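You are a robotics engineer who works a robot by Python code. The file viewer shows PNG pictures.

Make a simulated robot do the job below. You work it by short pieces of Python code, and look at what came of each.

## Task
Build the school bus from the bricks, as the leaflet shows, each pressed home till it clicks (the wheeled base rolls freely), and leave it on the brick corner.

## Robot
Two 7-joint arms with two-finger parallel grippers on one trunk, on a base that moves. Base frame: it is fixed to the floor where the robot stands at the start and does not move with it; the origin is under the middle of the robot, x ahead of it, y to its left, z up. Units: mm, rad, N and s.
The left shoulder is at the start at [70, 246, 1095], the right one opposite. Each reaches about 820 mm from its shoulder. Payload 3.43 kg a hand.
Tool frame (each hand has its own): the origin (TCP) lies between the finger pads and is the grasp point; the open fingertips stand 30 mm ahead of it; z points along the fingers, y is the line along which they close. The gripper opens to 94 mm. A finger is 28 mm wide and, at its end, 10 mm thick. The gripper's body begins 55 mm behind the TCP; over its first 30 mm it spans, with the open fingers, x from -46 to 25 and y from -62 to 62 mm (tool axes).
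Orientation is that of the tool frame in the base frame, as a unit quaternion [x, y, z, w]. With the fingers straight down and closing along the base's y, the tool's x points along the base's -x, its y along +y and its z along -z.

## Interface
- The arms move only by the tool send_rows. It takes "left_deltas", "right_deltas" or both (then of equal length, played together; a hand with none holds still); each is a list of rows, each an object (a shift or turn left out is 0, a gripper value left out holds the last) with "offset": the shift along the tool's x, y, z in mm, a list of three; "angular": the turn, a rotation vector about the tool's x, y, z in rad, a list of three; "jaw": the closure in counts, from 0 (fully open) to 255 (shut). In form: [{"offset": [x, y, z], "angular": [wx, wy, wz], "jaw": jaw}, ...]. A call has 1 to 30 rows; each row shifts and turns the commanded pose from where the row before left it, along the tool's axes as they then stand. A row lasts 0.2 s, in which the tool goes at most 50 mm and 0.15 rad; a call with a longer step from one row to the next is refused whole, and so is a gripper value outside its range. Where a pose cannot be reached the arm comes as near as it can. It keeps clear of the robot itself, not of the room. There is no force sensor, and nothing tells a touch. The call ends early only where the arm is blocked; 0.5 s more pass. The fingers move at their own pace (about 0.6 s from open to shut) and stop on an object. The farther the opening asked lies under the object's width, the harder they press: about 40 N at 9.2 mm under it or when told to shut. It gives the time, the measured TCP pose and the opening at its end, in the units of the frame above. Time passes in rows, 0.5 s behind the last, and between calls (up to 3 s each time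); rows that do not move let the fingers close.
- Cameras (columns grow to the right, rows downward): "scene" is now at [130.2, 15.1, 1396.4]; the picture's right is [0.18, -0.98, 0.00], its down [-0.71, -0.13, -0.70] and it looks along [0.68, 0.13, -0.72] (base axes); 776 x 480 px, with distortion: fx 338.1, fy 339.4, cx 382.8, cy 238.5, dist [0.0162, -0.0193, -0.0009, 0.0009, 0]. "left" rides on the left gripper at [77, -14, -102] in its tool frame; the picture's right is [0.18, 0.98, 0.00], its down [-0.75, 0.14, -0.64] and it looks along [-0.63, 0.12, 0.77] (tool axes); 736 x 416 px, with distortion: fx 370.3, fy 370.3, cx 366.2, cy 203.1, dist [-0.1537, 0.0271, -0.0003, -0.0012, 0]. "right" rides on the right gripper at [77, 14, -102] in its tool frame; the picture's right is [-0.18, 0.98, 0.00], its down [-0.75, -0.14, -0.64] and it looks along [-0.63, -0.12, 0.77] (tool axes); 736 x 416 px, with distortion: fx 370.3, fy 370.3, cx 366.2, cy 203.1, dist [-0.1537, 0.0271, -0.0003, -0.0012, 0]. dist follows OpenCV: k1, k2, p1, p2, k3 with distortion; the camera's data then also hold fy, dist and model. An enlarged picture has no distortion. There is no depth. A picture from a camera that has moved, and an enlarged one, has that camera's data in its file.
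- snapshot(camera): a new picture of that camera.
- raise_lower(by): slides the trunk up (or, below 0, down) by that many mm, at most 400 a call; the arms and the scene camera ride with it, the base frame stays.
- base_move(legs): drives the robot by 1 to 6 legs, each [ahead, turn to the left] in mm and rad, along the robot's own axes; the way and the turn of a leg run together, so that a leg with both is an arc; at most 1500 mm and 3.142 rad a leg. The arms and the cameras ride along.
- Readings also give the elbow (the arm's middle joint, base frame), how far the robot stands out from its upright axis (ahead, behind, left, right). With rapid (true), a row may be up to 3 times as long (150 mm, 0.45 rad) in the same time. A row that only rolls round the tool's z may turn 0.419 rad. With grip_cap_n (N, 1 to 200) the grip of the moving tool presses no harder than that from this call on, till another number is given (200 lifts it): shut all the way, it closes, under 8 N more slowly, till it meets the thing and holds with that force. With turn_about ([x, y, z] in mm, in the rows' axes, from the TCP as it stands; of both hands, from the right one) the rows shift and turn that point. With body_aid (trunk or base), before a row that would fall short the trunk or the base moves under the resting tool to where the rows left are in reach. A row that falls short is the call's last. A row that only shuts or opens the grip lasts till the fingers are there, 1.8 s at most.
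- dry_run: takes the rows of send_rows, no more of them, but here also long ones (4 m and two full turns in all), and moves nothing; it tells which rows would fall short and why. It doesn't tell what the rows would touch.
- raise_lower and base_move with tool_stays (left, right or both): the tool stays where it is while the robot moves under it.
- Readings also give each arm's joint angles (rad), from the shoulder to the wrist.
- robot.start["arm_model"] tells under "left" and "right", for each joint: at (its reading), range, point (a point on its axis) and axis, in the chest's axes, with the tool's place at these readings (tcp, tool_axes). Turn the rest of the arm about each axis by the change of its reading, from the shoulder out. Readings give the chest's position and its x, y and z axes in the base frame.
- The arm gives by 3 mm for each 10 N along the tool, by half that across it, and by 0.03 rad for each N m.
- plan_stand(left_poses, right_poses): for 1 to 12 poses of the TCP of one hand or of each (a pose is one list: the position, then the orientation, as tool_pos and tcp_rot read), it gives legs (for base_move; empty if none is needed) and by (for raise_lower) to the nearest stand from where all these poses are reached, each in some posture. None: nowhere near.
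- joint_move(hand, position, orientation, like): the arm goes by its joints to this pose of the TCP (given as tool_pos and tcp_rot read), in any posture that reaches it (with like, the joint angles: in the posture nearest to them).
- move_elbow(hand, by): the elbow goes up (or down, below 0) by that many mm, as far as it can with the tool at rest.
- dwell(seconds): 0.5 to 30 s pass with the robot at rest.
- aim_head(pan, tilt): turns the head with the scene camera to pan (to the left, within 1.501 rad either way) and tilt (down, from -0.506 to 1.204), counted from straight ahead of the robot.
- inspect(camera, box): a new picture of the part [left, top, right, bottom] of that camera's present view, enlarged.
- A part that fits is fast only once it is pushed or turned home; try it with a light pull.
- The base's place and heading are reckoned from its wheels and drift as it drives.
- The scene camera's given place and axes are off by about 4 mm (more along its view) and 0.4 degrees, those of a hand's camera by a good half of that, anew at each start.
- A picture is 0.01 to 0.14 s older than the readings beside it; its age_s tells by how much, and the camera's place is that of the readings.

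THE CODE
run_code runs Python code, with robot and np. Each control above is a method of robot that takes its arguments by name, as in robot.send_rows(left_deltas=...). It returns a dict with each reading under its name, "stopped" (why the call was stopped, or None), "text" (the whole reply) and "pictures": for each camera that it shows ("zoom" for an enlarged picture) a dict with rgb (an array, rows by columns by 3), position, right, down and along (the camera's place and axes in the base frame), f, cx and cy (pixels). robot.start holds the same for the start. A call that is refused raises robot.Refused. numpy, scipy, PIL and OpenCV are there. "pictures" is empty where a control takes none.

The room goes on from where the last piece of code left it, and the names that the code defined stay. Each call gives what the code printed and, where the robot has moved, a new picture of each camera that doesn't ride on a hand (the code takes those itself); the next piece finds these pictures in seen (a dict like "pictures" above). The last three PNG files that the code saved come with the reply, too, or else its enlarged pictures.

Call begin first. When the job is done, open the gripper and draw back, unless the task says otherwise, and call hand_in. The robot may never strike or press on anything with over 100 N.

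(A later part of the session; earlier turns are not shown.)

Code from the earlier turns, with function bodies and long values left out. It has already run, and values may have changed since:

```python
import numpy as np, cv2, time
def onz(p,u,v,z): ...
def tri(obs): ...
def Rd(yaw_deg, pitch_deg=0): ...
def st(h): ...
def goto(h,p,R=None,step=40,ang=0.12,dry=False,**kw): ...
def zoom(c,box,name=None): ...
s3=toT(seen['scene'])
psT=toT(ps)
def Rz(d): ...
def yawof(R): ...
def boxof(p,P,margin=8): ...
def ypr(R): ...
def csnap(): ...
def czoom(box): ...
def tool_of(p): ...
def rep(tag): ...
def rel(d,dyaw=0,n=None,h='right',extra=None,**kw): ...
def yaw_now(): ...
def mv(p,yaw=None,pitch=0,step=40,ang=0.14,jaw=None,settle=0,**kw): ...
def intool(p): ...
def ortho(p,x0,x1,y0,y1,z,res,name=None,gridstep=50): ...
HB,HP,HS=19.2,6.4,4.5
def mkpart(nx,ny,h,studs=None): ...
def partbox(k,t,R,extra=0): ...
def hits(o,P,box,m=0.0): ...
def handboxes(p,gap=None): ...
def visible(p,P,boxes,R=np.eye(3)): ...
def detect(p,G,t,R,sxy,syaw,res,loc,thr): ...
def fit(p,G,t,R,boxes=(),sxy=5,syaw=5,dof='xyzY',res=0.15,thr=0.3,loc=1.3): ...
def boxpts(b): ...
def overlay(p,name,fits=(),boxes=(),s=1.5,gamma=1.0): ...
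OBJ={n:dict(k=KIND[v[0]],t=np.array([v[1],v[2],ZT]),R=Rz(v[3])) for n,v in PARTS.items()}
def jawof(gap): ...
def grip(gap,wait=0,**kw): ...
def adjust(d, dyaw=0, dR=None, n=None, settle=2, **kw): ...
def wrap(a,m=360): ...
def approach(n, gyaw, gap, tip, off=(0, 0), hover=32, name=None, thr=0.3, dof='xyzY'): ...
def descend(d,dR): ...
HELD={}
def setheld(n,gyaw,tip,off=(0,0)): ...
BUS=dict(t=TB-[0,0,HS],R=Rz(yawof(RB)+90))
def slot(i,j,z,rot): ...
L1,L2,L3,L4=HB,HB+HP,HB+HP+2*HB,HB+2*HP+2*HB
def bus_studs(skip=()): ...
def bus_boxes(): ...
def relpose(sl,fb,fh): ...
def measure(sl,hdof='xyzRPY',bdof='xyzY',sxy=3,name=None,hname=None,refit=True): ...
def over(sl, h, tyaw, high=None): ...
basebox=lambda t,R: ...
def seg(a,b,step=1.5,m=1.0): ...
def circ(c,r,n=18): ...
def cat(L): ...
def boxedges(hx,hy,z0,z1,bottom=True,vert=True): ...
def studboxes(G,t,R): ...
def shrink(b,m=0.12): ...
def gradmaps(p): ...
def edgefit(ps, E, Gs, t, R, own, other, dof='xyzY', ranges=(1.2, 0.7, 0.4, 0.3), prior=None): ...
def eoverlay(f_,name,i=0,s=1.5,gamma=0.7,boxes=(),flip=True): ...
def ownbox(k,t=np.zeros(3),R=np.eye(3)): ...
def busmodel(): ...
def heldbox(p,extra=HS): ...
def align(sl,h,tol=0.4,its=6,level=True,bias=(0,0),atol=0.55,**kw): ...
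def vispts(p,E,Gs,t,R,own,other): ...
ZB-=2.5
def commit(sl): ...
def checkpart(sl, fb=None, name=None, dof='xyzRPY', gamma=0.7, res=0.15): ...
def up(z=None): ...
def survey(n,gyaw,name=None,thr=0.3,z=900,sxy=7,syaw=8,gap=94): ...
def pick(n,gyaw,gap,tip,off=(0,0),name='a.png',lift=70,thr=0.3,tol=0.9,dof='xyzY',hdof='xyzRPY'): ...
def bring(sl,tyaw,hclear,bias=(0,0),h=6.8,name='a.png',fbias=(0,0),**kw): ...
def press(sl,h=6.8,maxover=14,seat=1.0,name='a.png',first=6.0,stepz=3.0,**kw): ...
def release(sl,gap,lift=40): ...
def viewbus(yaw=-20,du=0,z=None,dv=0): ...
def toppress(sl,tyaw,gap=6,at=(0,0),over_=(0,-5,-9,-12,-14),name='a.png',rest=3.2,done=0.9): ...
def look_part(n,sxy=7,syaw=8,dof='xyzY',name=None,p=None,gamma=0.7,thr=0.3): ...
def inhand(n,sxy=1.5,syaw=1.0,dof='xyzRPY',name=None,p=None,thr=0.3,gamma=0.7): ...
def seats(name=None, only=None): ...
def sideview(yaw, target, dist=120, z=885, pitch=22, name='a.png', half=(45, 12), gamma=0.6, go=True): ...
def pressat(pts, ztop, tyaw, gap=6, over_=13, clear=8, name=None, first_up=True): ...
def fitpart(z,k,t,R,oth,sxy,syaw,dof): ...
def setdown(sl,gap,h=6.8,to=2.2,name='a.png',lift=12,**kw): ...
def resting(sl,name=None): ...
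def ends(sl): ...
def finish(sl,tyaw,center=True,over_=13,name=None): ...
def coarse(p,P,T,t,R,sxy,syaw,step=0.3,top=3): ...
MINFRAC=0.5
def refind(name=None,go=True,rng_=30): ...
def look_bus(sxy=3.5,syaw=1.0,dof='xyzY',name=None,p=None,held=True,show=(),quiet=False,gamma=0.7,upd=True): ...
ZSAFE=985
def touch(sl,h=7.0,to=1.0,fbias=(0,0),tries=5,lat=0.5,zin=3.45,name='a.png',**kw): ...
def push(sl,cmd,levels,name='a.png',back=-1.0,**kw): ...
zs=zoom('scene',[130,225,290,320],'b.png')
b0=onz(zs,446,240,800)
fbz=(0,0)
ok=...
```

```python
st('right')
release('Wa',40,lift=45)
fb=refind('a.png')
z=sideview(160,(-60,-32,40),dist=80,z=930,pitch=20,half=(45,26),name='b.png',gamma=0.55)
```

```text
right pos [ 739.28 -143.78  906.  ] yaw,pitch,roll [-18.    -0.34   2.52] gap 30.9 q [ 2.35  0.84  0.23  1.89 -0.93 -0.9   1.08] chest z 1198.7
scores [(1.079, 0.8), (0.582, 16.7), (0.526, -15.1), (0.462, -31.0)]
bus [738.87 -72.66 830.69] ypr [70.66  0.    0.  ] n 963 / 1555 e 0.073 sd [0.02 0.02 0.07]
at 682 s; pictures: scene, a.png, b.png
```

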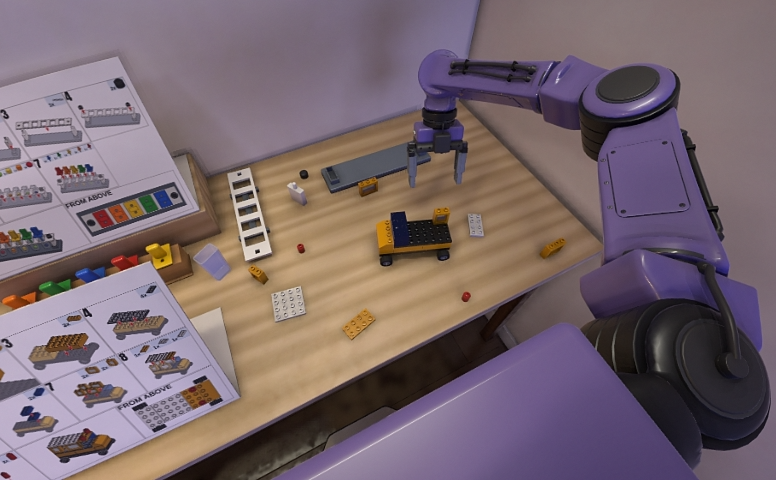

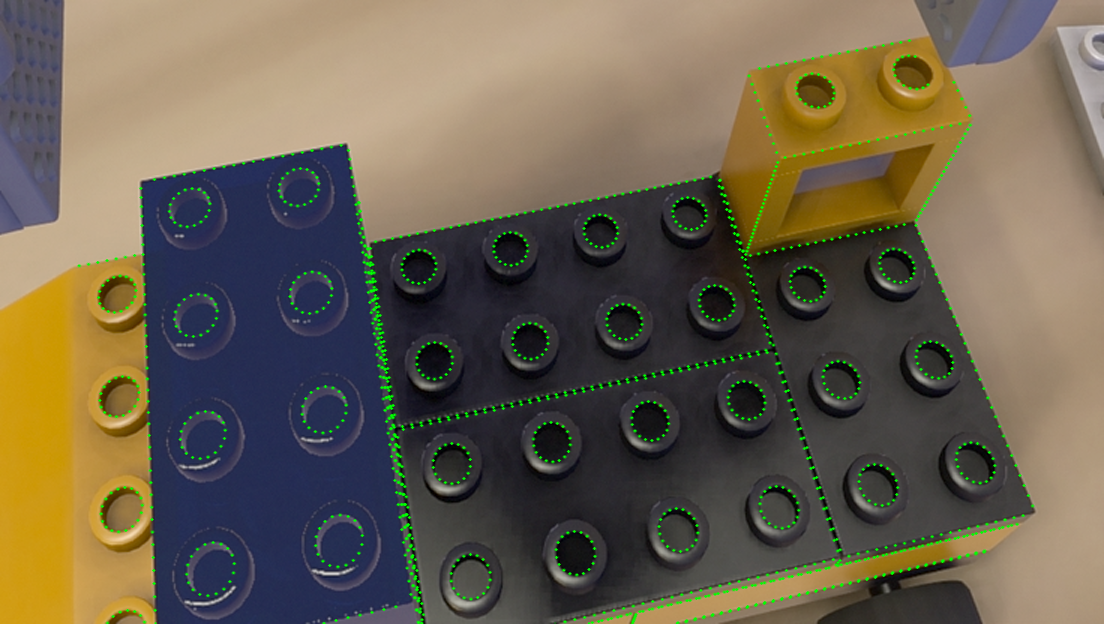

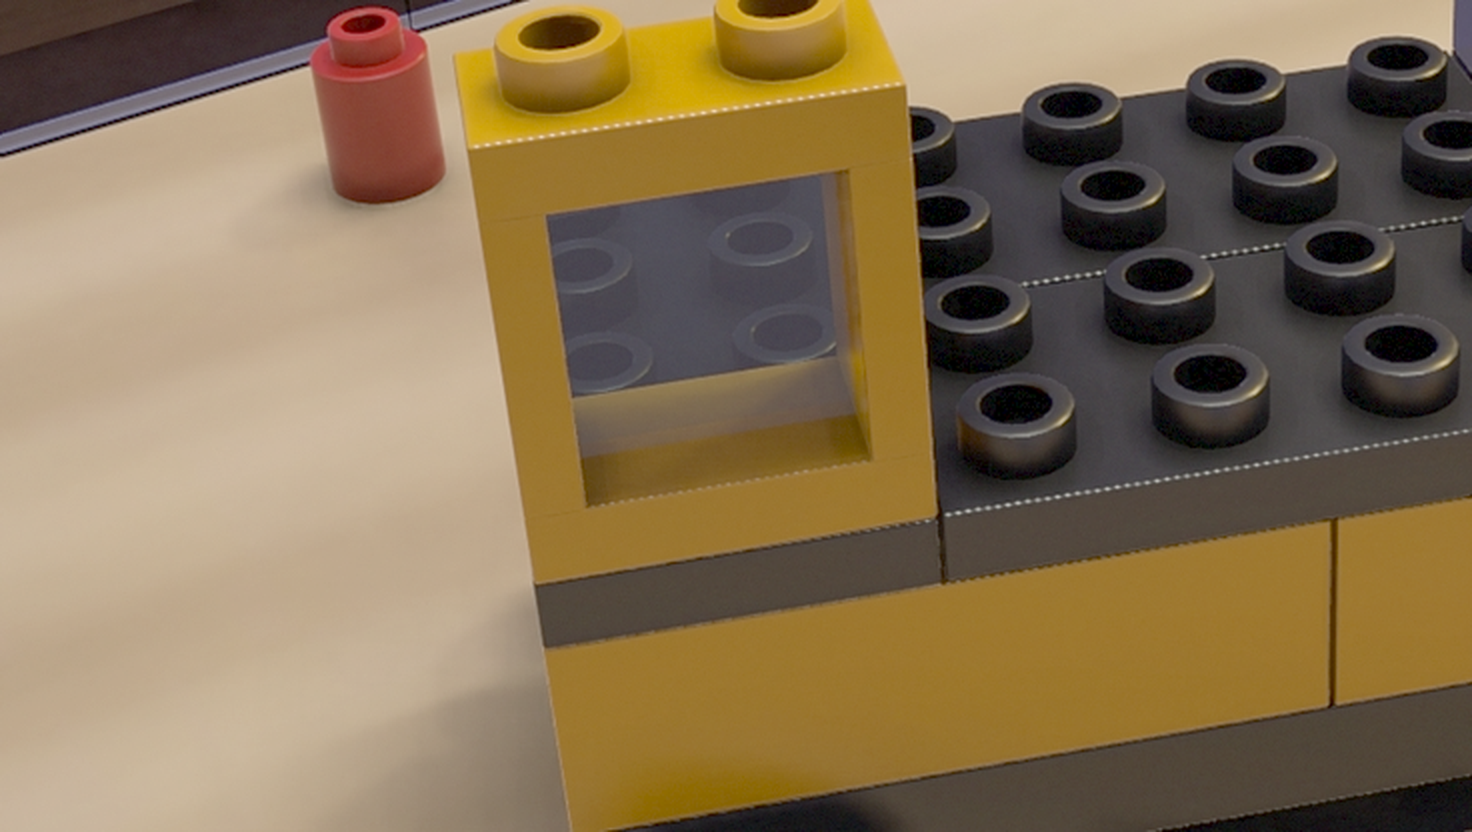

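```python
def fitpart(z,k,t,R,oth,sxy,syaw,dof):
    own=[(c,r_,h-0.2) for c,r_,h in ownbox(k)]
    P,T=vispts(z,k['E'],k['G'],t,R,own,oth); st_=coarse(z,P,T,t,R,sxy,syaw,top=3) if sxy>0 else [(0,t,R)]
    f_=max([edgefit([z],k['E'],k['G'],t_,R_,own,oth,dof,ranges=(0.9,0.6,0.4,0.3)) for _,t_,R_ in st_],key=lambda f:f['n']/(f['nv']+10)); f_['z']=z
    if f_['n']<MINFRAC*f_['nv']: f_['e']=9
    return f_
_inhand=inhand
def inhand(n,sxy=1.5,syaw=1.0,dof='xyzRPY',**kw):
    if OBJ[n]['k']['name'] in('w2','w3'): sxy=0; dof='xyz'
    return _inhand(n,sxy=sxy,syaw=syaw,dof=dof,**kw)
up(); mv([760,80,ZSAFE],120); LAST=robot.raise_lower(by=-75); up(); st('right'); st('left')
goto('right',[806,264,925],Rd(120),dry=True)
OBJ['V2b']['t'][:2]=[805,265]
survey('V2b',90,z=925,name='a.png',gap=56,syaw=12)
```

```text
right pos [761.42  79.09 983.6 ] yaw,pitch,roll [119.79  -0.27  -0.39] gap 93.4 q [ 2.25  0.54  0.92  1.81 -0.63 -1.44 -0.69] chest z 1123.9
left pos [ 720.93  497.49 1230.  ] yaw,pitch,roll [ -0.5  -20.04   0.1 ] gap 93.9 q [ 2.89  1.05  0.89  1.86 -0.43 -2.01  1.34] chest z 1123.9
every row is in reach
V2b t [808.2  268.46 799.72] ypr [32.09  0.    0.  ] n 175 / 201 e 0.064
   q [ 1.97 -0.08  0.98  1.19 -0.52 -1.43 -0.66] out [581.0, 272.0, 563.0, 309.0]
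at 690 s; pictures: scene, a.png
```

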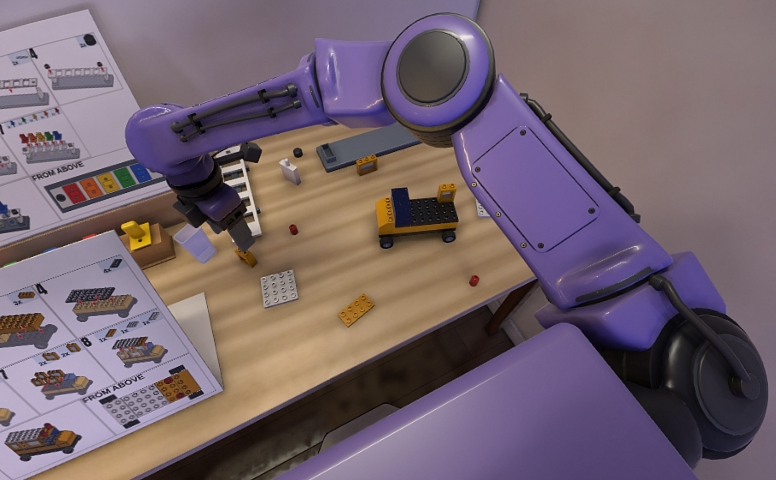

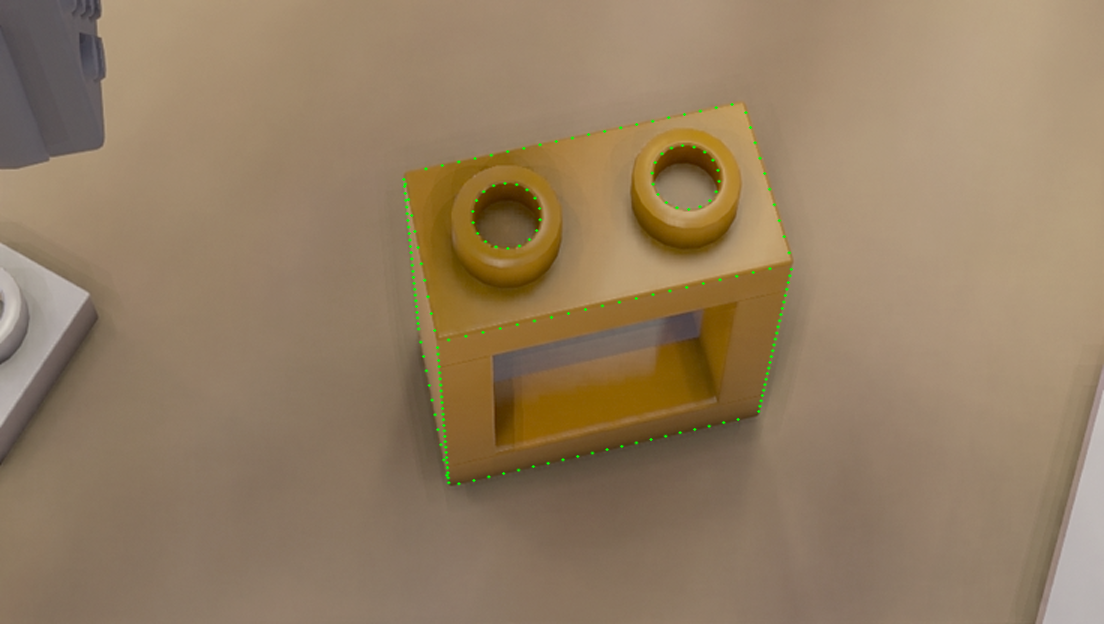

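```python
f_=pick('V2b',90,46,20.0,name='b.png',hdof='xyzY')
up(); mv([760,80,ZSAFE],120)
fbz=(0,0)
ok=bring('Wb',-20,14,fbias=fbz,h=7.0)
if ok:
    ok,e=touch('Wb',to=2.2,fbias=fbz)
    if ok: e=push('Wb',2.2,(-1,-4,-7))
```

```text
0.67]
V2b t [808.37 268.47 800.13] ypr [31.96  0.    0.  ] n 134 / 170 e 0.072
  rest [0.31 0.   0.6 ]
V2b in hand [ 0.1  -0.   49.53] ypr [-90.   0.   0.] n 63 / 90 e 0.070 gap 30.5
   q [ 2.77  0.59  0.    2.13 -0.61 -0.89  1.02]
  ** poor bus fit
  wide search [(0.98, -0.4), (0.57, -3.6), (0.56, -16.6)]
  ** poor bus fit
Wb err [ 2.22 -1.02 14.69] ypr [-0.35 -0.11 -0.05] | bus n 601/1488 e 0.08 [737.54 -72.65 831.64] 70.77 | hand [ 0.27 -0.17 49.68] n 72 e 0.06 tcp z 921.6
  ** poor bus fit
  wide search [(0.97, 0.5), (0.61, -15.7), (0.58, -7.9)]
  ** poor bus fit
Wb err [-0.79 -0.47 12.89] ypr [-0.26 -0.18 -0.12] | bus n 607/1443 e 0.08 [738.54 -71.82 830.72] 70.71 | hand [ 0.27 -0.17 49.68]  tcp z 918.9
  ** poor bus fit
  wide search [(0.97, -0.1), (0.61, -8.9), (0.6, -16.3)]
  ** poor bus fit
Wb err [-1.59 -0.49  6.55] ypr [-0.29 -0.14 -0.13] | bus n 549/1326 e 0.08 [737.69 -72.14 830.79] 70.76 | hand [ 0.27 -0.17 49.68]  tcp z 912.6
  ** poor bus fit
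  wide search [(0.97, 1.4), (0.61, -7.9), (0.6, -15.7)]
  ** poor bus fit
Wb err [-0.04  0.63  6.45] ypr [-0.24 -0.18 -0.11] | bus n 579/1329 e 0.08 [738.6  -71.96 831.55] 70.68 | hand [ 0.27 -0.17 49.68]  tcp z 913.3
  ** poor bus fit
  wide search [(1.0, 1.1), (0.59, -15.1), (0.59, 3.4)]
  ** poor bus fit
Wb err [0.   0.57 7.48] ypr [-0.25 -0.21 -0.11] | bus n 563/1355 e 0.08 [739.11 -71.47 830.91] 70.67 | hand [ 0.27 -0.17 49.68]  tcp z 913.7
  ** poor bus fit
  wide search [(0.97, -1.0), (0.6, -9.7), (0.59, -17.5)]
  ** poor bus fit
Wb err [0.06 0.58 6.35] ypr [-0.32 -0.09  0.01] | bus n 571/1334 e 0.08 [738.81 -73.9  831.42] 70.70 | hand [ 0.27 -0.17 49.68]  tcp z 913.0
  ** poor bus fit
  wide search [(0.99, 0.6), (0.6, -7.9), (0.59, 3.5)]
  ** poor bus fit
Wb err [-0.13 -1.39  7.44] ypr [-0.21 -0.22 -0.11] | bus n 596/1422 e 0.08 [739.07 -71.83 831.04] 70.77 | hand [ 0.27 -0.17 49.68]  tcp z 913.8
  ** poor bus fit
  wide search [(0.99, 0.6), (0.62, -16.0), (0.61, -8.1)]
  ** poor bus fit
Wb err [0.07 0.53 6.88] ypr [-0.28 -0.16 -0.07] | bus n 578/1365 e 0.08 [738.48 -72.14 831.48] 70.84 | hand [ 0.27 -0.17 49.68]  tcp z 913.6
  ** poor bus fit
  wide search [(0.97, 0.5), (0.6, -8.1), (0.6, -16.0)]
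  ** poor bus fit
Wb err [0.4  0.42 6.47] ypr [-0.26 -0.16 -0.06] | bus n 562/1356 e 0.08 [738.32 -72.25 831.77] 70.81 | hand [ 0.27 -0.17 49.68]  tcp z 913.5
  ** poor bus fit
  wide search [(0.98, 0.2), (0.62, -8.2), (0.6, 3.5)]
  ** poor bus fit
Wb err [ 0.18 -0.44  7.68] ypr [-0.23 -0.21 -0.16] | bus n 580/1344 e 0.08 [738.65 -72.3  831.28] 70.67 | hand [ 0.27 -0.17 49.68]  tcp z 914.2
aligned True
  ** poor bus fit
  wide search [(1.0, 1.5), (0.61, 3.6), (0.61, -15.0)]
  ** poor bus fit
Wb err [-0.32 -0.17  3.1 ] ypr [-0.37 -0.19 -0.07] | bus n 578/1376 e 0.08 [738.65 -71.84 831.5 ] 70.88 | hand [ 0.25 -0.18 49.72] n 66 e 0.05 tcp z 909.9
  retry
  ** poor bus fit
  wide search [(0.99, 0.0), (0.61, -16.5), (0.61, -9.0)]
  ** poor bus fit
Wb err [-0.27  0.64  7.8 ] ypr [-0.41 -0.12 -0.12] | bus n 582/1342 e 0.08 [738.27 -72.88 830.88] 70.84 | hand [ 0.25 -0.18 49.72]  tcp z 914.0
  ** poor bus fit
  wide search [(0.98, -0.3), (0.6, -3.6), (0.59, -16.5)]
  ** poor bus fit
Wb err [ 0.68 -0.64  6.4 ] ypr [-0.43 -0.12 -0.03] | bus n 570/1344 e 0.08 [737.32 -72.23 829.76] 70.93 | hand [ 0.25 -0.18 49.72]  tcp z 911.5
  ** poor bus fit
  wide search [(0.98, -0.6), (0.6, -9.0), (0.59, -16.8)]
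  ** poor bus fit
Wb err [-0.78  0.11  7.91] ypr [-0.43 -0.19 -0.09] | bus n 574/1379 e 0.08 [738.06 -73.03 831.42] 70.89 | hand [ 0.25 -0.18 49.72]  tcp z 914.6
  ** poor bus fit
  wide search [(1.0, -0.3), (0.62, -16.6), (0.62, -9.1)]
Wb err [ 0.51 -0.28  7.35] ypr [-0.38 -0.2  -0.16] | bus n 616/1339 e 0.08 [736.93 -72.51 830.98] 70.70 | hand [ 0.25 -0.18 49.72]  tcp z 913.6
  ** poor bus fit
  wide search [(0.98, 0.0), (0.61, -8.4), (0.59, -15.9)]
  ** poor bus fit
Wb err [-0.35  0.72  6.3 ] ypr [-0.44 -0.17 -0.16] | bus n 563/1352 e 0.08 [737.98 -73.15 831.92] 70.94 | hand [ 0.25 -0.18 49.72]  tcp z 913.5
  ** poor bus fit
  wide search [(0.94, 0.2), (0.62, -16.0), (0.61, -8.1)]
  ** poor bus fit
Wb err [ 0.62 -0.43  6.99] ypr [-0.43 -0.1  -0.08] | bus n 603/1404 e 0.08 [737.52 -73.06 832.54] 70.91 | hand [ 0.25 -0.18 49.72]  tcp z 914.9
  ** poor bus fit
  wide search [(0.96, 0.6), (0.59, 3.5), (0.59, -7.9)]
  ** poor bus fit
Wb err [-0.37 -0.26  6.95] ypr [-0.39 -0.17 -0.07] | bus n 573/1379 e 0.08 [738.48 -72.93 832.36] 70.80 | hand [ 0.25 -0.18 49.72]  tcp z 914.6
  ** poor bus fit
  wide search [(1.0, -0.6), (0.62, -9.4), (0.59, -16.9)]
Wb err [-0.54 -0.03  3.25] ypr [-0.41 -0.28 -0.08] | bus n 576/1276 e 0.08 [738.25 -73.23 830.72] 70.92 | hand [ 0.24 -0.18 49.74] n 65 e 0.05 tcp z 909.3
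  retry
  ** poor bus fit
  wide search [(1.0, 0.2), (0.61, -8.5), (0.57, 3.4)]
  ** poor bus fit
Wb err [-0.38 -0.31  6.64] ypr [-0.42 -0.19 -0.07] | bus n 584/1403 e 0.08 [738.06 -73.01 831.44] 70.95 | hand [ 0.24 -0.18 49.74]  tcp z 913.4
  ** poor bus fit
  wide search [(0.98, 0.0), (0.62, -8.7), (0.57, -16.3)]
  ** poor bus fit
Wb err [-0.38 -0.09  3.15] ypr [-0.51 -0.16 -0.14] | bus n 551/1342 e 0.08 [737.68 -73.29 831.75] 71.01 | hand [ 0.25 -0.18 49.72] n 65 e 0.05 tcp z 910.2
  retry
  ** poor bus fit
  wide search [(0.99, 0.2), (0.59, -8.2), (0.57, -16.0)]
  ** poor bus fit
Wb err [-0.46 -0.37  6.82] ypr [-0.49 -0.15 -0.16] | bus n 616/1405 e 0.08 [737.84 -72.76 831.22] 71.00 | hand [ 0.25 -0.18 49.72]  tcp z 913.4
  ** poor bus fit
  wide search [(1.0, 0.9), (0.59, -8.1), (0.57, -15.7)]
  ** poor bus fit
Wb err [-0.56 -0.41  6.63] ypr [-0.52 -0.17 -0.16] | bus n 598/1404 e 0.08 [737.79 -72.7  831.29] 71.02 | hand [ 0.25 -0.18 49.72]  tcp z 913.2
  wide search [(1.0, -0.7), (0.59, -8.8), (0.58, -16.5)]
  ** poor bus fit
Wb err [0.62 0.42 7.71] ypr [-0.5  -0.12 -0.14] | bus n 627/1391 e 0.08 [738.21 -73.65 830.9 ] 70.98 | hand [ 0.25 -0.18 49.72]  tcp z 913.9
  wide search [(0.99, -0.1), (0.61, -16.3), (0.6, -8.5)]
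  ** poor bus fit
Wb err [0.56 0.35 7.58] ypr [-0.51 -0.11 -0.13] | bus n 604/1341 e 0.08 [738.11 -73.68 830.93] 70.98 | hand [ 0.25 -0.18 49.72]  tcp z 913.8
  ** poor bus fit
  wide search [(0.97, 0.2), (0.61, -8.2), (0.61, -15.7)]
  ** poor bus fit
Wb err [-0.6   0.52  6.51] ypr [-0.53 -0.22 -0.13] | bus n 584/1402 e 0.08 [738.43 -73.69 831.66] 70.96 | hand [ 0.25 -0.18 49.72]  tcp z 913.5
  ** poor bus fit
  wide search [(0.95, 0.5), (0.58, 3.5), (0.57, -8.1)]
  ** poor bus fit
Wb err [-0.41 -0.57  6.2 ] ypr [-0.53 -0.1  -0.08] | bus n 614/1432 e 0.08 [738.11 -73.62 832.23] 71.05 | hand [ 0.25 -0.18 49.72]  tcp z 913.8
  ** poor bus fit
  wide search [(1.0, 0.5), (0.59, -7.9), (0.57, 3.4)]
  ** poor bus fit
Wb err [ 0.56 -0.03  7.82] ypr [-0.5  -0.19 -0.14] | bus n 595/1436 e 0.08 [739.01 -73.64 831.67] 70.98 | hand [ 0.25 -0.18 49.72]  tcp z 914.8
  ** poor bus fit
  wide search [(0.99, 0.8), (0.58, 3.5), (0.57, -15.7)]
  ** poor bus fit
Wb err [ 0.44 -0.36  6.63] ypr [-0.54 -0.17 -0.05] | bus n 609/1392 e 0.08 [737.97 -72.88 831.04] 71.02 | hand [ 0.25 -0.18 49.72]  tcp z 913.0
  wide search [(0.98, 1.4), (0.63, 3.4), (0.6, -7.3)]
  ** poor bus fit
Wb err [ 0.42 -0.22  3.94] ypr [-0.43 -0.14 -0.24] | bus n 604/1328 e 0.08 [738.48 -72.68 831.72] 70.84 | hand [ 0.25 -0.17 49.71] n 64 e 0.05 tcp z 911.0
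  cmd -1.0   ** poor bus fit
  wide search [(0.97, -0.9), (0.57, -9.6), (0.56, -17.2)]
Wb err [ 0.4  -0.18  3.87] ypr [-0.36  0.18 -0.58] | bus n 609/1261 e 0.08 [739.11 -74.3  831.91] 70.90 | hand [ 0.25 -0.18 49.73] n 66 e 0.05 tcp z 911.1
  cmd -4.0   wide search [(0.93, 0.7), (0.59, 3.4), (0.58, -8.0)]
Wb err [-0.04 -0.08  3.72] ypr [ 0.01  0.16 -0.6 ] | bus n 642/1382 e 0.08 [739.67 -74.18 831.9 ] 70.50 | hand [ 0.25 -0.17 49.71] n 66 e 0.05 tcp z 910.9
  cmd -7.0   wide search [(0.97, 1.9), (0.63, 3.4), (0.6, -7.3)]
  ** poor bus fit
Wb err [-0.71 -1.66 -2.27] ypr [ 0.3   0.03 -0.29] | bus n 608/1255 e 0.09 [738.18 -71.74 831.17] 70.22 | hand [-1.25 -0.52 51.57] n 47 e 0.07 tcp z 906.1
at 732 s; pictures: scene, b.png, a.png
```

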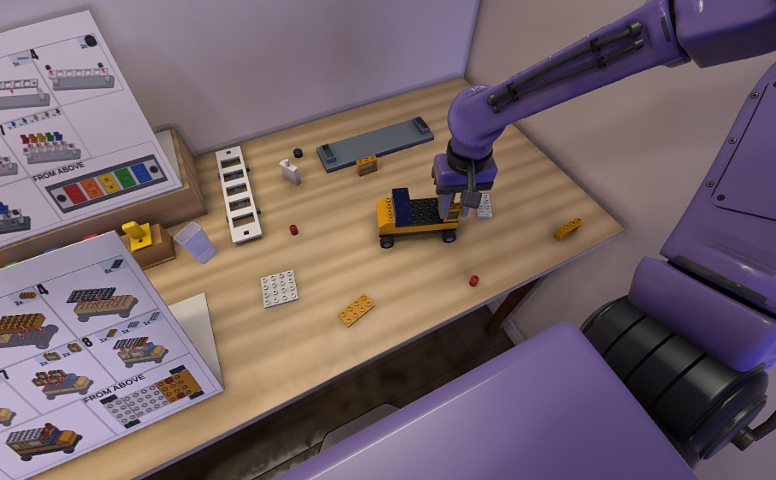

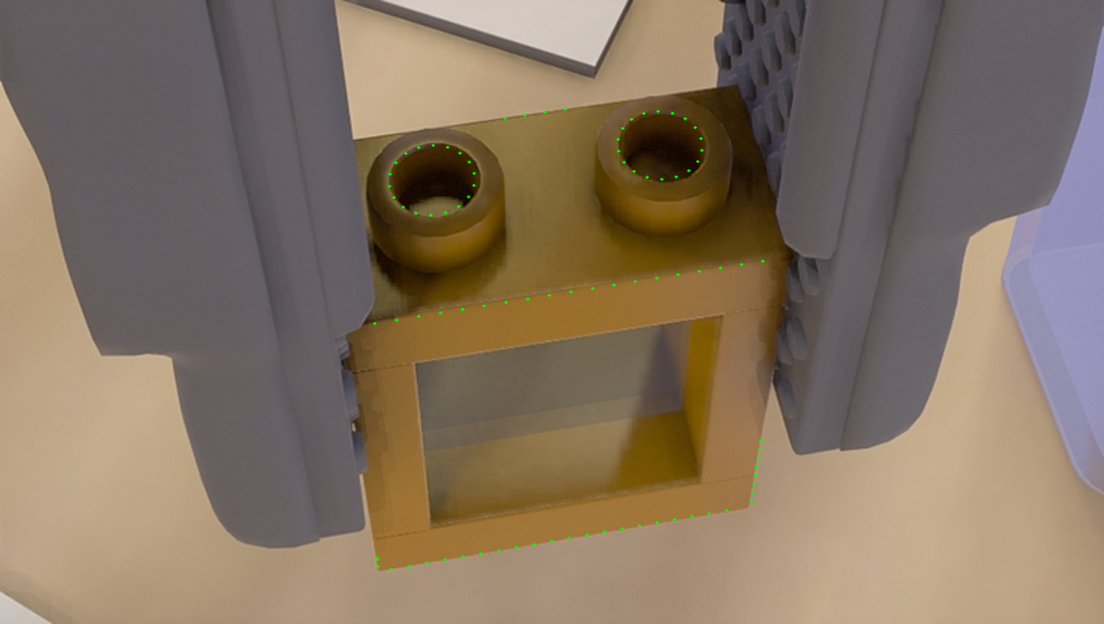

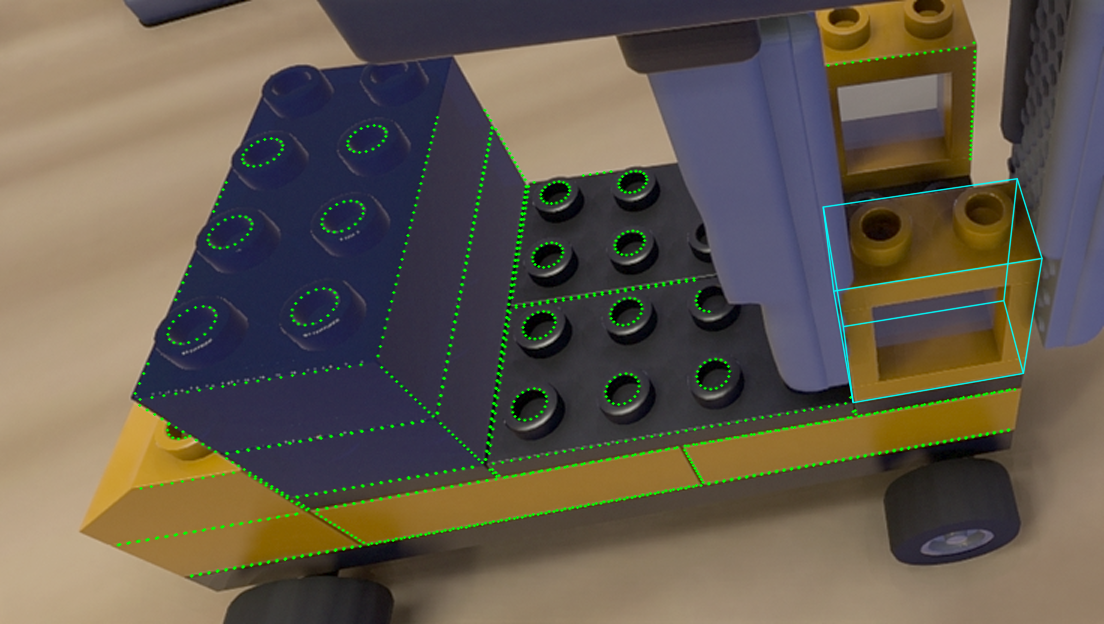

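```python
FOCUS=75
def look_bus(sxy=3.5,syaw=1.0,dof='xyzY',name=None,p=None,held=True,show=(),quiet=False,gamma=0.7,upd=True):
    p=p or csnap(); E,G,own=busmodel(); oth=lambda p: handboxes(p)+([heldbox(p)] if held and HELD else [])
    t,R=BUS['t'].copy(),BUS['R']; t[2]=ZB; sxy=max(sxy,3.5); c=R.T@(tool_of(p)[0]-t)
    m=np.abs(E[0][:,0]-c[0])<FOCUS; E=(E[0][m],E[1][m]); G=G[np.abs(G[:,0]-c[0])<FOCUS]
    P,T=vispts(p,E,G,t,R,own,oth(p)); z=czoom(boxof(p,t+P@R.T,10))
    st_=coarse(z,P,T,t,R,sxy,syaw,top=1)
    if st_[0][0]<0.72:
        c=[]
        for dx in np.arange(-22.5,23,7.5): c+=coarse(z,P,T,t+R@[dx,0,0],R,4,0.6,top=0)
        c.sort(key=lambda r:-r[0]); print('  wide search',[(round(float(s_),2),round(float((R.T@(t_-t))[0]),1)) for s_,t_,R_ in c[:3]]); st_=c[:2]
    f_=max([edgefit([z],E,G,t_,R_,own,oth(z),dof,ranges=(0.9,0.6,0.4,0.3)) for _,t_,R_ in st_],key=lambda f:f['n']); f_['z']=z; f_['score']=st_[0][0]
    if not quiet: print('bus',f_['t'],'ypr',ypr(f_['R']),'n',f_['n'],'/',f_['nv'],'score %.2f'%f_['score'])
    f_['good']=f_['n']>0.33*f_['nv'] and abs(f_['t'][2]-ZB)<3.2 and f_['score']>0.62
    if not f_['good']: print('  ** poor bus fit',f_['score'])
    if upd and f_['good']: BUS.update(t=f_['t'],R=Rz(yawof(f_['R'])))
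    if name: eoverlay(f_,name,boxes=[partbox(k,f_['t']+f_['R']@t,f_['R']@R) for k,t,R in show],gamma=gamma)
    return f_
release('Wb',40,lift=45)
pressat([(-63,24),(-63,-24)],L3+HS,70,gap=0,over_=8,first_up=False,name='a.png')
```

```text
press (-63, 24) from [-0.38  0.3   8.12] -> tip err [-0.22  0.02  0.29] n 506 698 
press (-63, -24) from [-0.08 -0.4   8.05] -> tip err [-1.53  1.29  0.67] n 580 929
at 747 s; pictures: scene, a.png
```

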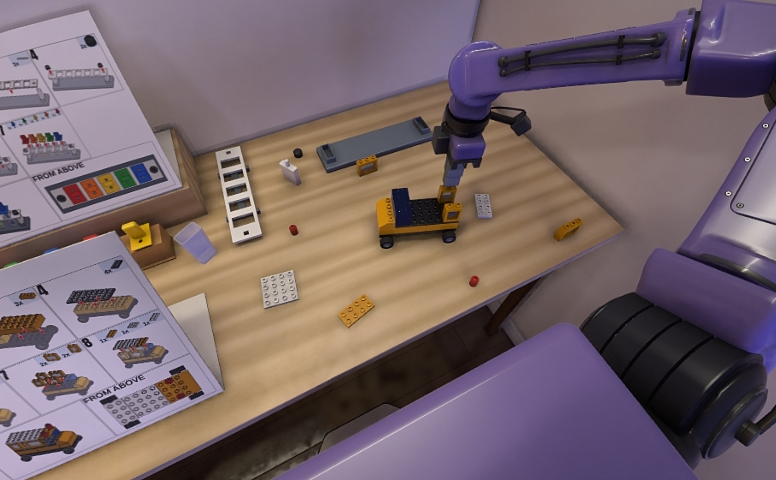

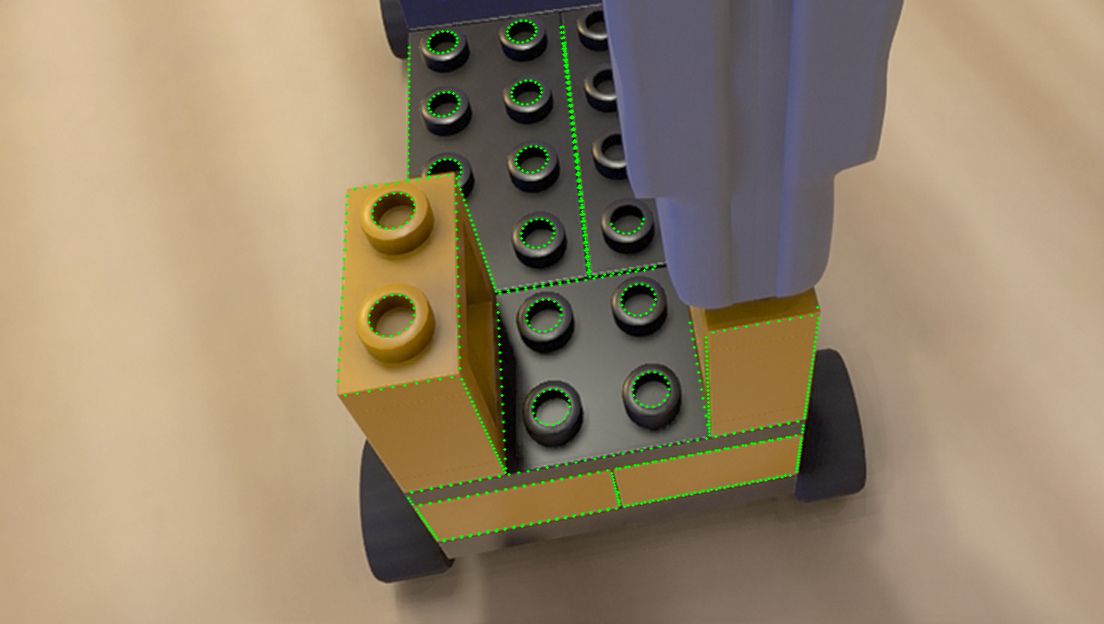

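```python
survey('V3a',180,z=925,name='a.png',gap=50,syaw=10)
f_=pick('V3a',180,30,20.0,name='b.png',hdof='xyz')
```

```text
V3a t [933.71 -50.67 800.31] ypr [-89.45   0.     0.  ] n 215 / 253 e 0.061
   q [ 1.94  0.38  0.73  0.99 -0.45 -1.48 -0.83] out [708.0, 272.0, 563.0, 410.0]
V3a t [933.91 -50.59 799.92] ypr [-89.32   0.     0.  ] n 215 / 253 e 0.054
 to go [  0.92   2.31 -33.77] turn [ 0.01 -0.29  0.06]
V3a t [935.3  -49.79 799.13] ypr [-89.48   0.     0.  ] n 210 / 246 e 0.058
  rest [-0.15 -1.27  0.76]
V3a t [932.87 -49.66 799.94] ypr [-89.34   0.     0.  ] n 212 / 246 e 0.060
  rest [-0.56  0.14 -0.34]
V3a in hand [-0.2  -0.13 49.98] ypr [-180.    0.    0.] n 109 / 140 e 0.070 gap 14.1
at 756 s; pictures: scene, a.png, b.png
```

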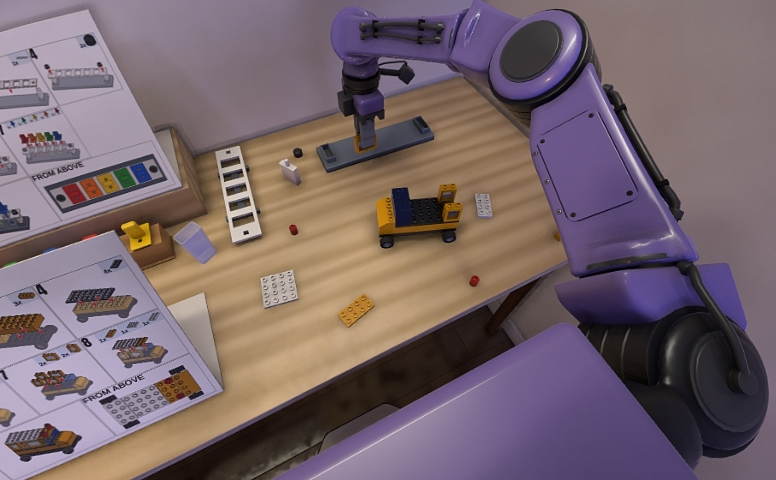

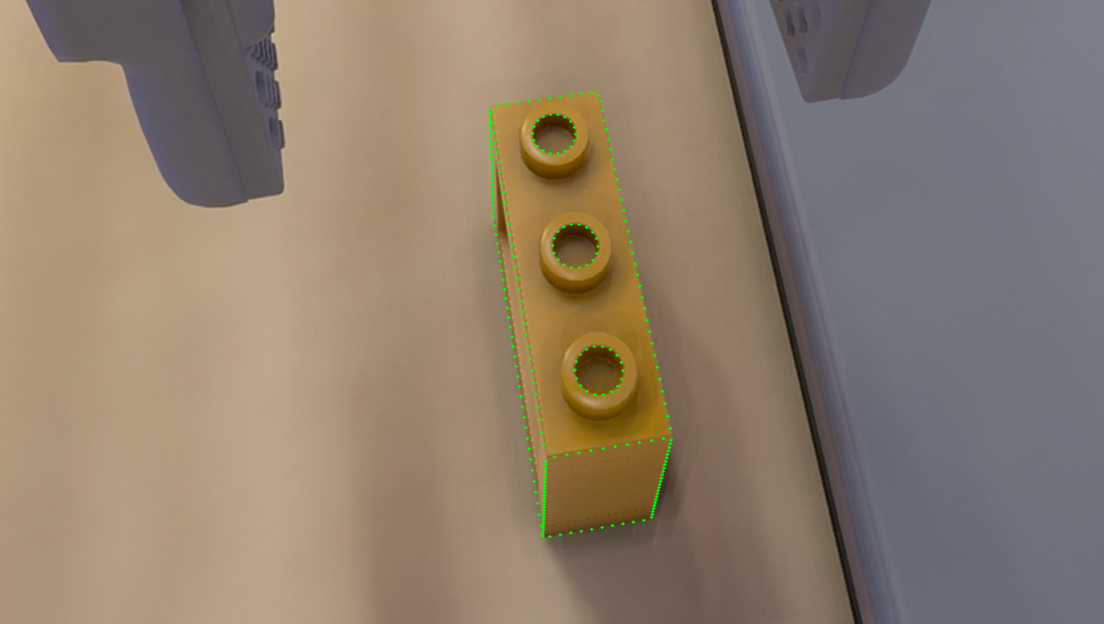

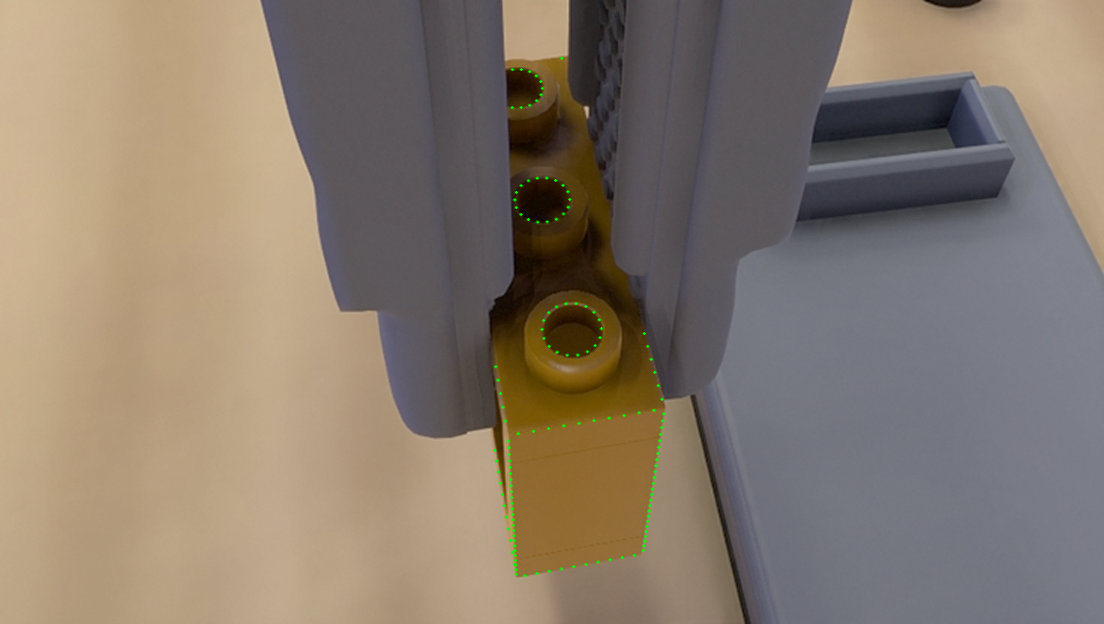

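```python
fbz=(0.05,0)
ok=bring('Wc',70,49,bias=(-3,0),fbias=fbz,h=7.0,refit=False)
if ok:
    ok,e=touch('Wc',to=2.0,fbias=fbz,refit=False)
    if ok: e=push('Wc',2.0,(-2,-5,-8),refit=False)
```

```text
q [ 2.54  0.76  0.42  1.91 -0.65 -1.28 -0.26]
Wc err [ 2.56  2.59 48.52] ypr [ 0.06 -0.03  0.1 ] | bus n 371/776 e 0.09 [737.08 -73.49 832.19] 70.35 | hand [-0.2  -0.13 49.98]  tcp z 956.3
Wc err [-2.54 -0.33 48.92] ypr [ 0.09 -0.06  0.11] | bus n 400/848 e 0.10 [737.83 -73.53 831.83] 70.19 | hand [-0.2  -0.13 49.98]  tcp z 956.3
Wc err [-2.86 -1.92  7.49] ypr [ 0.09 -0.09 -0.  ] | bus n 385/746 e 0.07 [737.86 -73.34 831.43] 70.03 | hand [-0.2  -0.13 49.98]  tcp z 914.5
Wc err [-0.44  1.17  7.25] ypr [ 0.12 -0.09  0.12] | bus n 400/773 e 0.08 [738.34 -74.6  831.13] 70.15 | hand [-0.2  -0.13 49.98]  tcp z 914.0
Wc err [ 0.52 -0.35  6.67] ypr [ 0.01 -0.02  0.1 ] | bus n 439/761 e 0.08 [737.14 -73.71 831.32] 70.25 | hand [-0.2  -0.13 49.98]  tcp z 913.6
Wc err [ 0.17 -0.22  6.54] ypr [ 0.02 -0.03  0.11] | bus n 454/732 e 0.09 [737.28 -73.68 831.26] 70.24 | hand [-0.2  -0.13 49.98]  tcp z 913.4
aligned True
Wc err [-0.14 -0.4   3.58] ypr [ 0.09 -0.11 -0.06] | bus n 445/780 e 0.09 [737.75 -74.41 831.87] 70.05 | hand [-0.2  -0.13 49.98]  tcp z 911.0
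  cmd -2.0 Wc err [ 0.71 -0.07  0.72] ypr [ 0.13 -0.07 -0.18] | bus n 456/798 e 0.09 [737.79 -74.9  832.32] 70.11 | hand [-0.2  -0.13 49.98]  tcp z 908.6
  cmd -5.0 Wc err [ 0.64 -0.12 -0.5 ] ypr [ 0.09 -0.02 -0.21] | bus n 452/770 e 0.08 [738.52 -73.67 831.77] 70.20 | hand [-0.2  -0.13 49.98]  tcp z 906.9
  cmd -8.0 Wc err [ 0.69 -0.08 -0.67] ypr [ 0.11  0.11 -0.27] | bus n 450/743 e 0.09 [738.62 -74.   831.58] 70.12 | hand [-0.2  -0.13 49.98]  tcp z 906.5
at 769 s; pictures: scene, a.png
```

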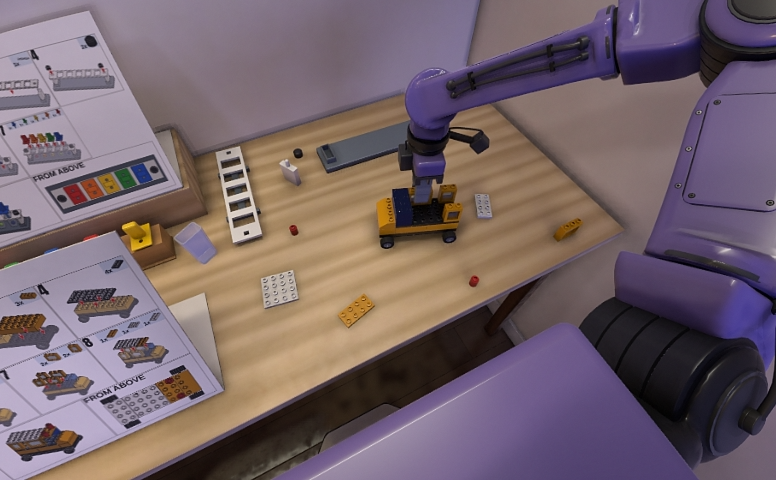

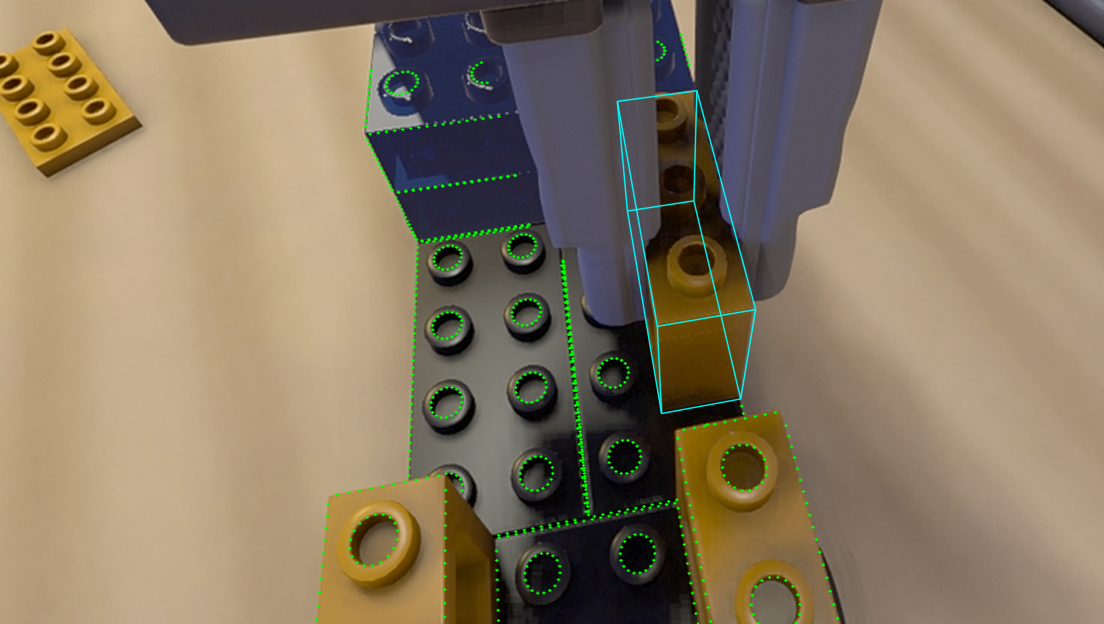

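```python
release('Wc',26,lift=55); up()
LAST=robot.raise_lower(by=55); LAST=robot.move_elbow(hand='right',by=-70); st('right'); print(LAST['stands out'])
mv([650,-250,ZSAFE],-20); st('right'); print(LAST['stands out'])
OBJ['V3b']['t'][:2]=[583,-350]
survey('V3b',0,z=925,name='a.png',gap=50,syaw=10,sxy=9)
```

```text
right pos [ 757.4   -90.15 1042.  ] yaw,pitch,roll [70.29  0.16 -0.  ] gap 26.1 q [ 2.29  1.03  0.87  1.9  -0.75 -1.7   0.  ] chest z 1179.7
[535.0, 272.0, 564.0, 561.0]
right pos [ 650.33 -250.01  983.5 ] yaw,pitch,roll [-19.6   -0.11   0.23] gap 26.1 q [ 2.53  1.87  0.72  2.1  -0.96 -2.2   1.45] chest z 1179.7
[464.0, 272.0, 563.0, 598.0]
V3b t [ 583.05 -351.51  798.23] ypr [-88.89   0.     0.  ] n 178 / 253 e 0.069
   q [ 2.32  2.17  0.92  2.   -1.18 -2.16  2.22] out [465.0, 272.0, 564.0, 609.0]
at 780 s; pictures: scene, a.png
```

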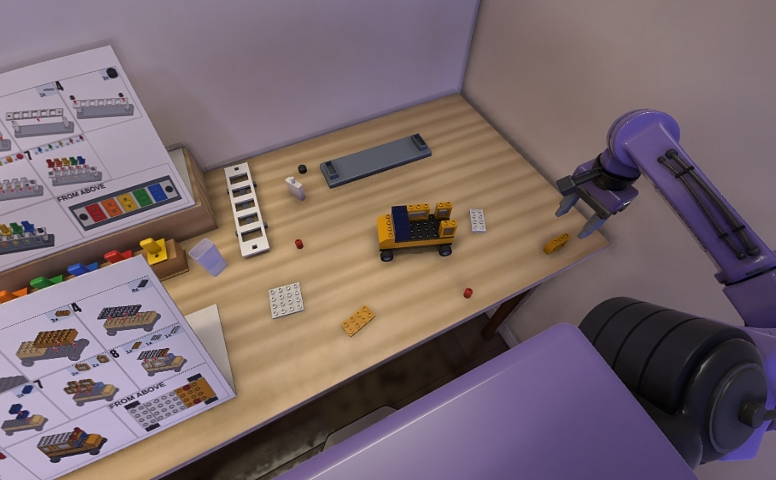

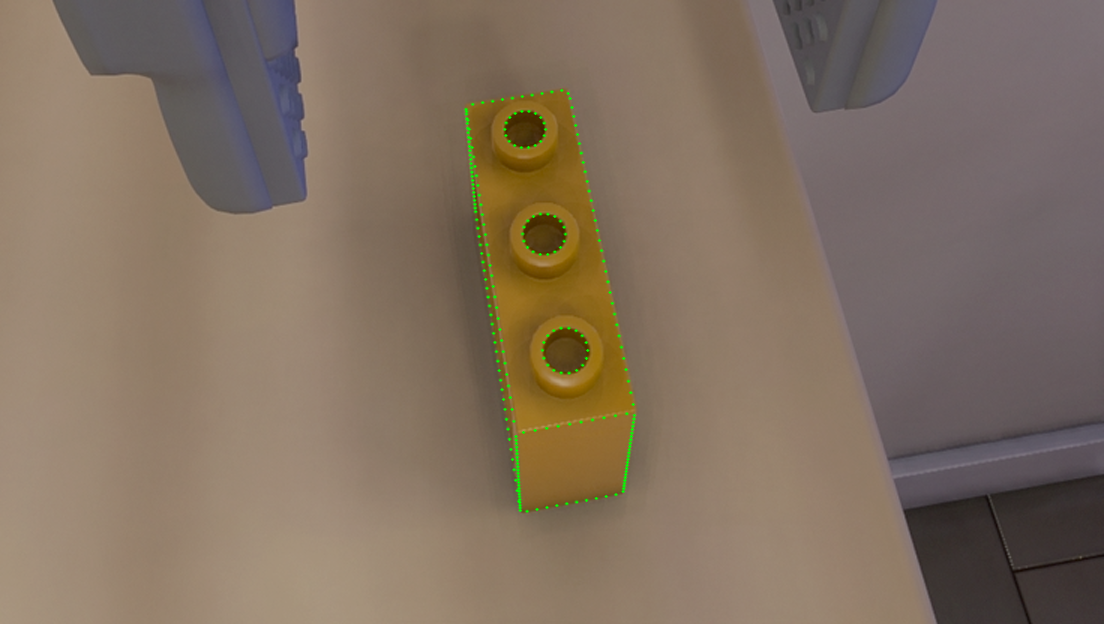

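```python
f_=pick('V3b',0,30,20.0,name='b.png',hdof='xyz')
up(); mv([660,-220,ZSAFE],-40)
fbz=(0.4,-0.1)
ok=bring('Wd',70,49,bias=(-3,0),fbias=fbz,h=7.0,refit=False)
if ok:
    ok,e=touch('Wd',to=2.0,fbias=fbz,lat=0.6,refit=False)
    if ok: e=push('Wd',2.0,(-2,-5,-8),refit=False)
```

```text
V3b t [ 583.87 -351.5   798.91] ypr [-88.75   0.     0.  ] n 199 / 253 e 0.078
 to go [  1.55   0.85 -33.04] turn [ 0.    0.07 -0.16]
V3b t [ 583.35 -353.15  797.87] ypr [-88.8   0.    0. ] n 190 / 246 e 0.082
  rest [ 0.14 -0.62  0.11]
V3b in hand [-0.59 -0.12 49.89] ypr [0. 0. 0.] n 106 / 139 e 0.072 gap 14.3
   q [ 2.16  1.12  0.82  2.1  -1.02 -1.51  0.08]
Wd err [-0.34  1.54 48.66] ypr [-0.18  0.2   0.05] | bus n 476/906 e 0.08 [737.13 -74.13 831.84] 70.29 | hand [-0.59 -0.12 49.89]  tcp z 956.0
Wd err [-2.59  0.54 49.6 ] ypr [-0.24  0.14 -0.05] | bus n 502/929 e 0.08 [736.33 -73.08 830.6 ] 70.36 | hand [-0.59 -0.12 49.89]  tcp z 955.7
Wd err [-2.34  0.52  7.38] ypr [-0.28  0.15 -0.04] | bus n 490/889 e 0.07 [738.14 -73.94 832.31] 70.36 | hand [-0.59 -0.12 49.89]  tcp z 915.2
Wd err [ 0.68 -0.71  7.66] ypr [-0.24  0.3   0.05] | bus n 443/899 e 0.09 [737.49 -74.21 831.51] 70.35 | hand [-0.59 -0.12 49.89]  tcp z 914.7
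Wd err [-0.66 -0.47  6.19] ypr [-0.21  0.09 -0.04] | bus n 459/888 e 0.07 [737.55 -72.64 832.59] 70.25 | hand [-0.59 -0.12 49.89]  tcp z 914.3
Wd err [0.48 0.41 7.03] ypr [-0.24  0.2   0.03] | bus n 469/881 e 0.08 [738.27 -74.15 831.37] 70.33 | hand [-0.59 -0.12 49.89]  tcp z 913.9
Wd err [0.47 0.39 7.02] ypr [-0.23  0.2   0.03] | bus n 425/825 e 0.08 [738.22 -74.23 831.29] 70.33 | hand [-0.59 -0.12 49.89]  tcp z 913.8
Wd err [ 0.44 -0.78  6.77] ypr [-0.27  0.21 -0.03] | bus n 490/927 e 0.08 [737.39 -74.36 832.33] 70.32 | hand [-0.59 -0.12 49.89]  tcp z 914.6
Wd err [ 0.4  -0.74  6.83] ypr [-0.27  0.21 -0.03] | bus n 414/826 e 0.08 [737.43 -74.45 832.28] 70.32 | hand [-0.59 -0.12 49.89]  tcp z 914.6
Wd err [0.53 0.21 7.74] ypr [-0.27  0.23  0.06] | bus n 476/941 e 0.08 [736.23 -74.19 830.63] 70.40 | hand [-0.59 -0.12 49.89]  tcp z 913.9
aligned True
Wd err [ 0.66 -0.26  2.59] ypr [-0.21  0.26 -0.03] | bus n 457/874 e 0.08 [737.27 -73.73 832.05] 70.21 | hand [-0.59 -0.12 49.89]  tcp z 910.1
  cmd -2.0 Wd err [ 0.7  -0.26  1.64] ypr [-0.21  0.01 -0.21] | bus n 514/915 e 0.08 [738.24 -73.79 831.08] 70.26 | hand [-0.59 -0.12 49.89]  tcp z 908.2
  cmd -5.0 Wd err [ 0.69 -0.24 -0.96] ypr [-0.23  0.09 -0.14] | bus n 502/936 e 0.08 [738.44 -73.49 831.07] 70.30 | hand [-0.59 -0.12 49.89]  tcp z 905.6
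  cmd -8.0 Wd err [ 0.68 -0.2  -0.91] ypr [-0.24  0.08 -0.21] | bus n 485/926 e 0.08 [738.35 -73.84 831.04] 70.32 | hand [-0.59 -0.12 49.89]  tcp z 905.6
at 805 s; pictures: scene, b.png, a.png
```

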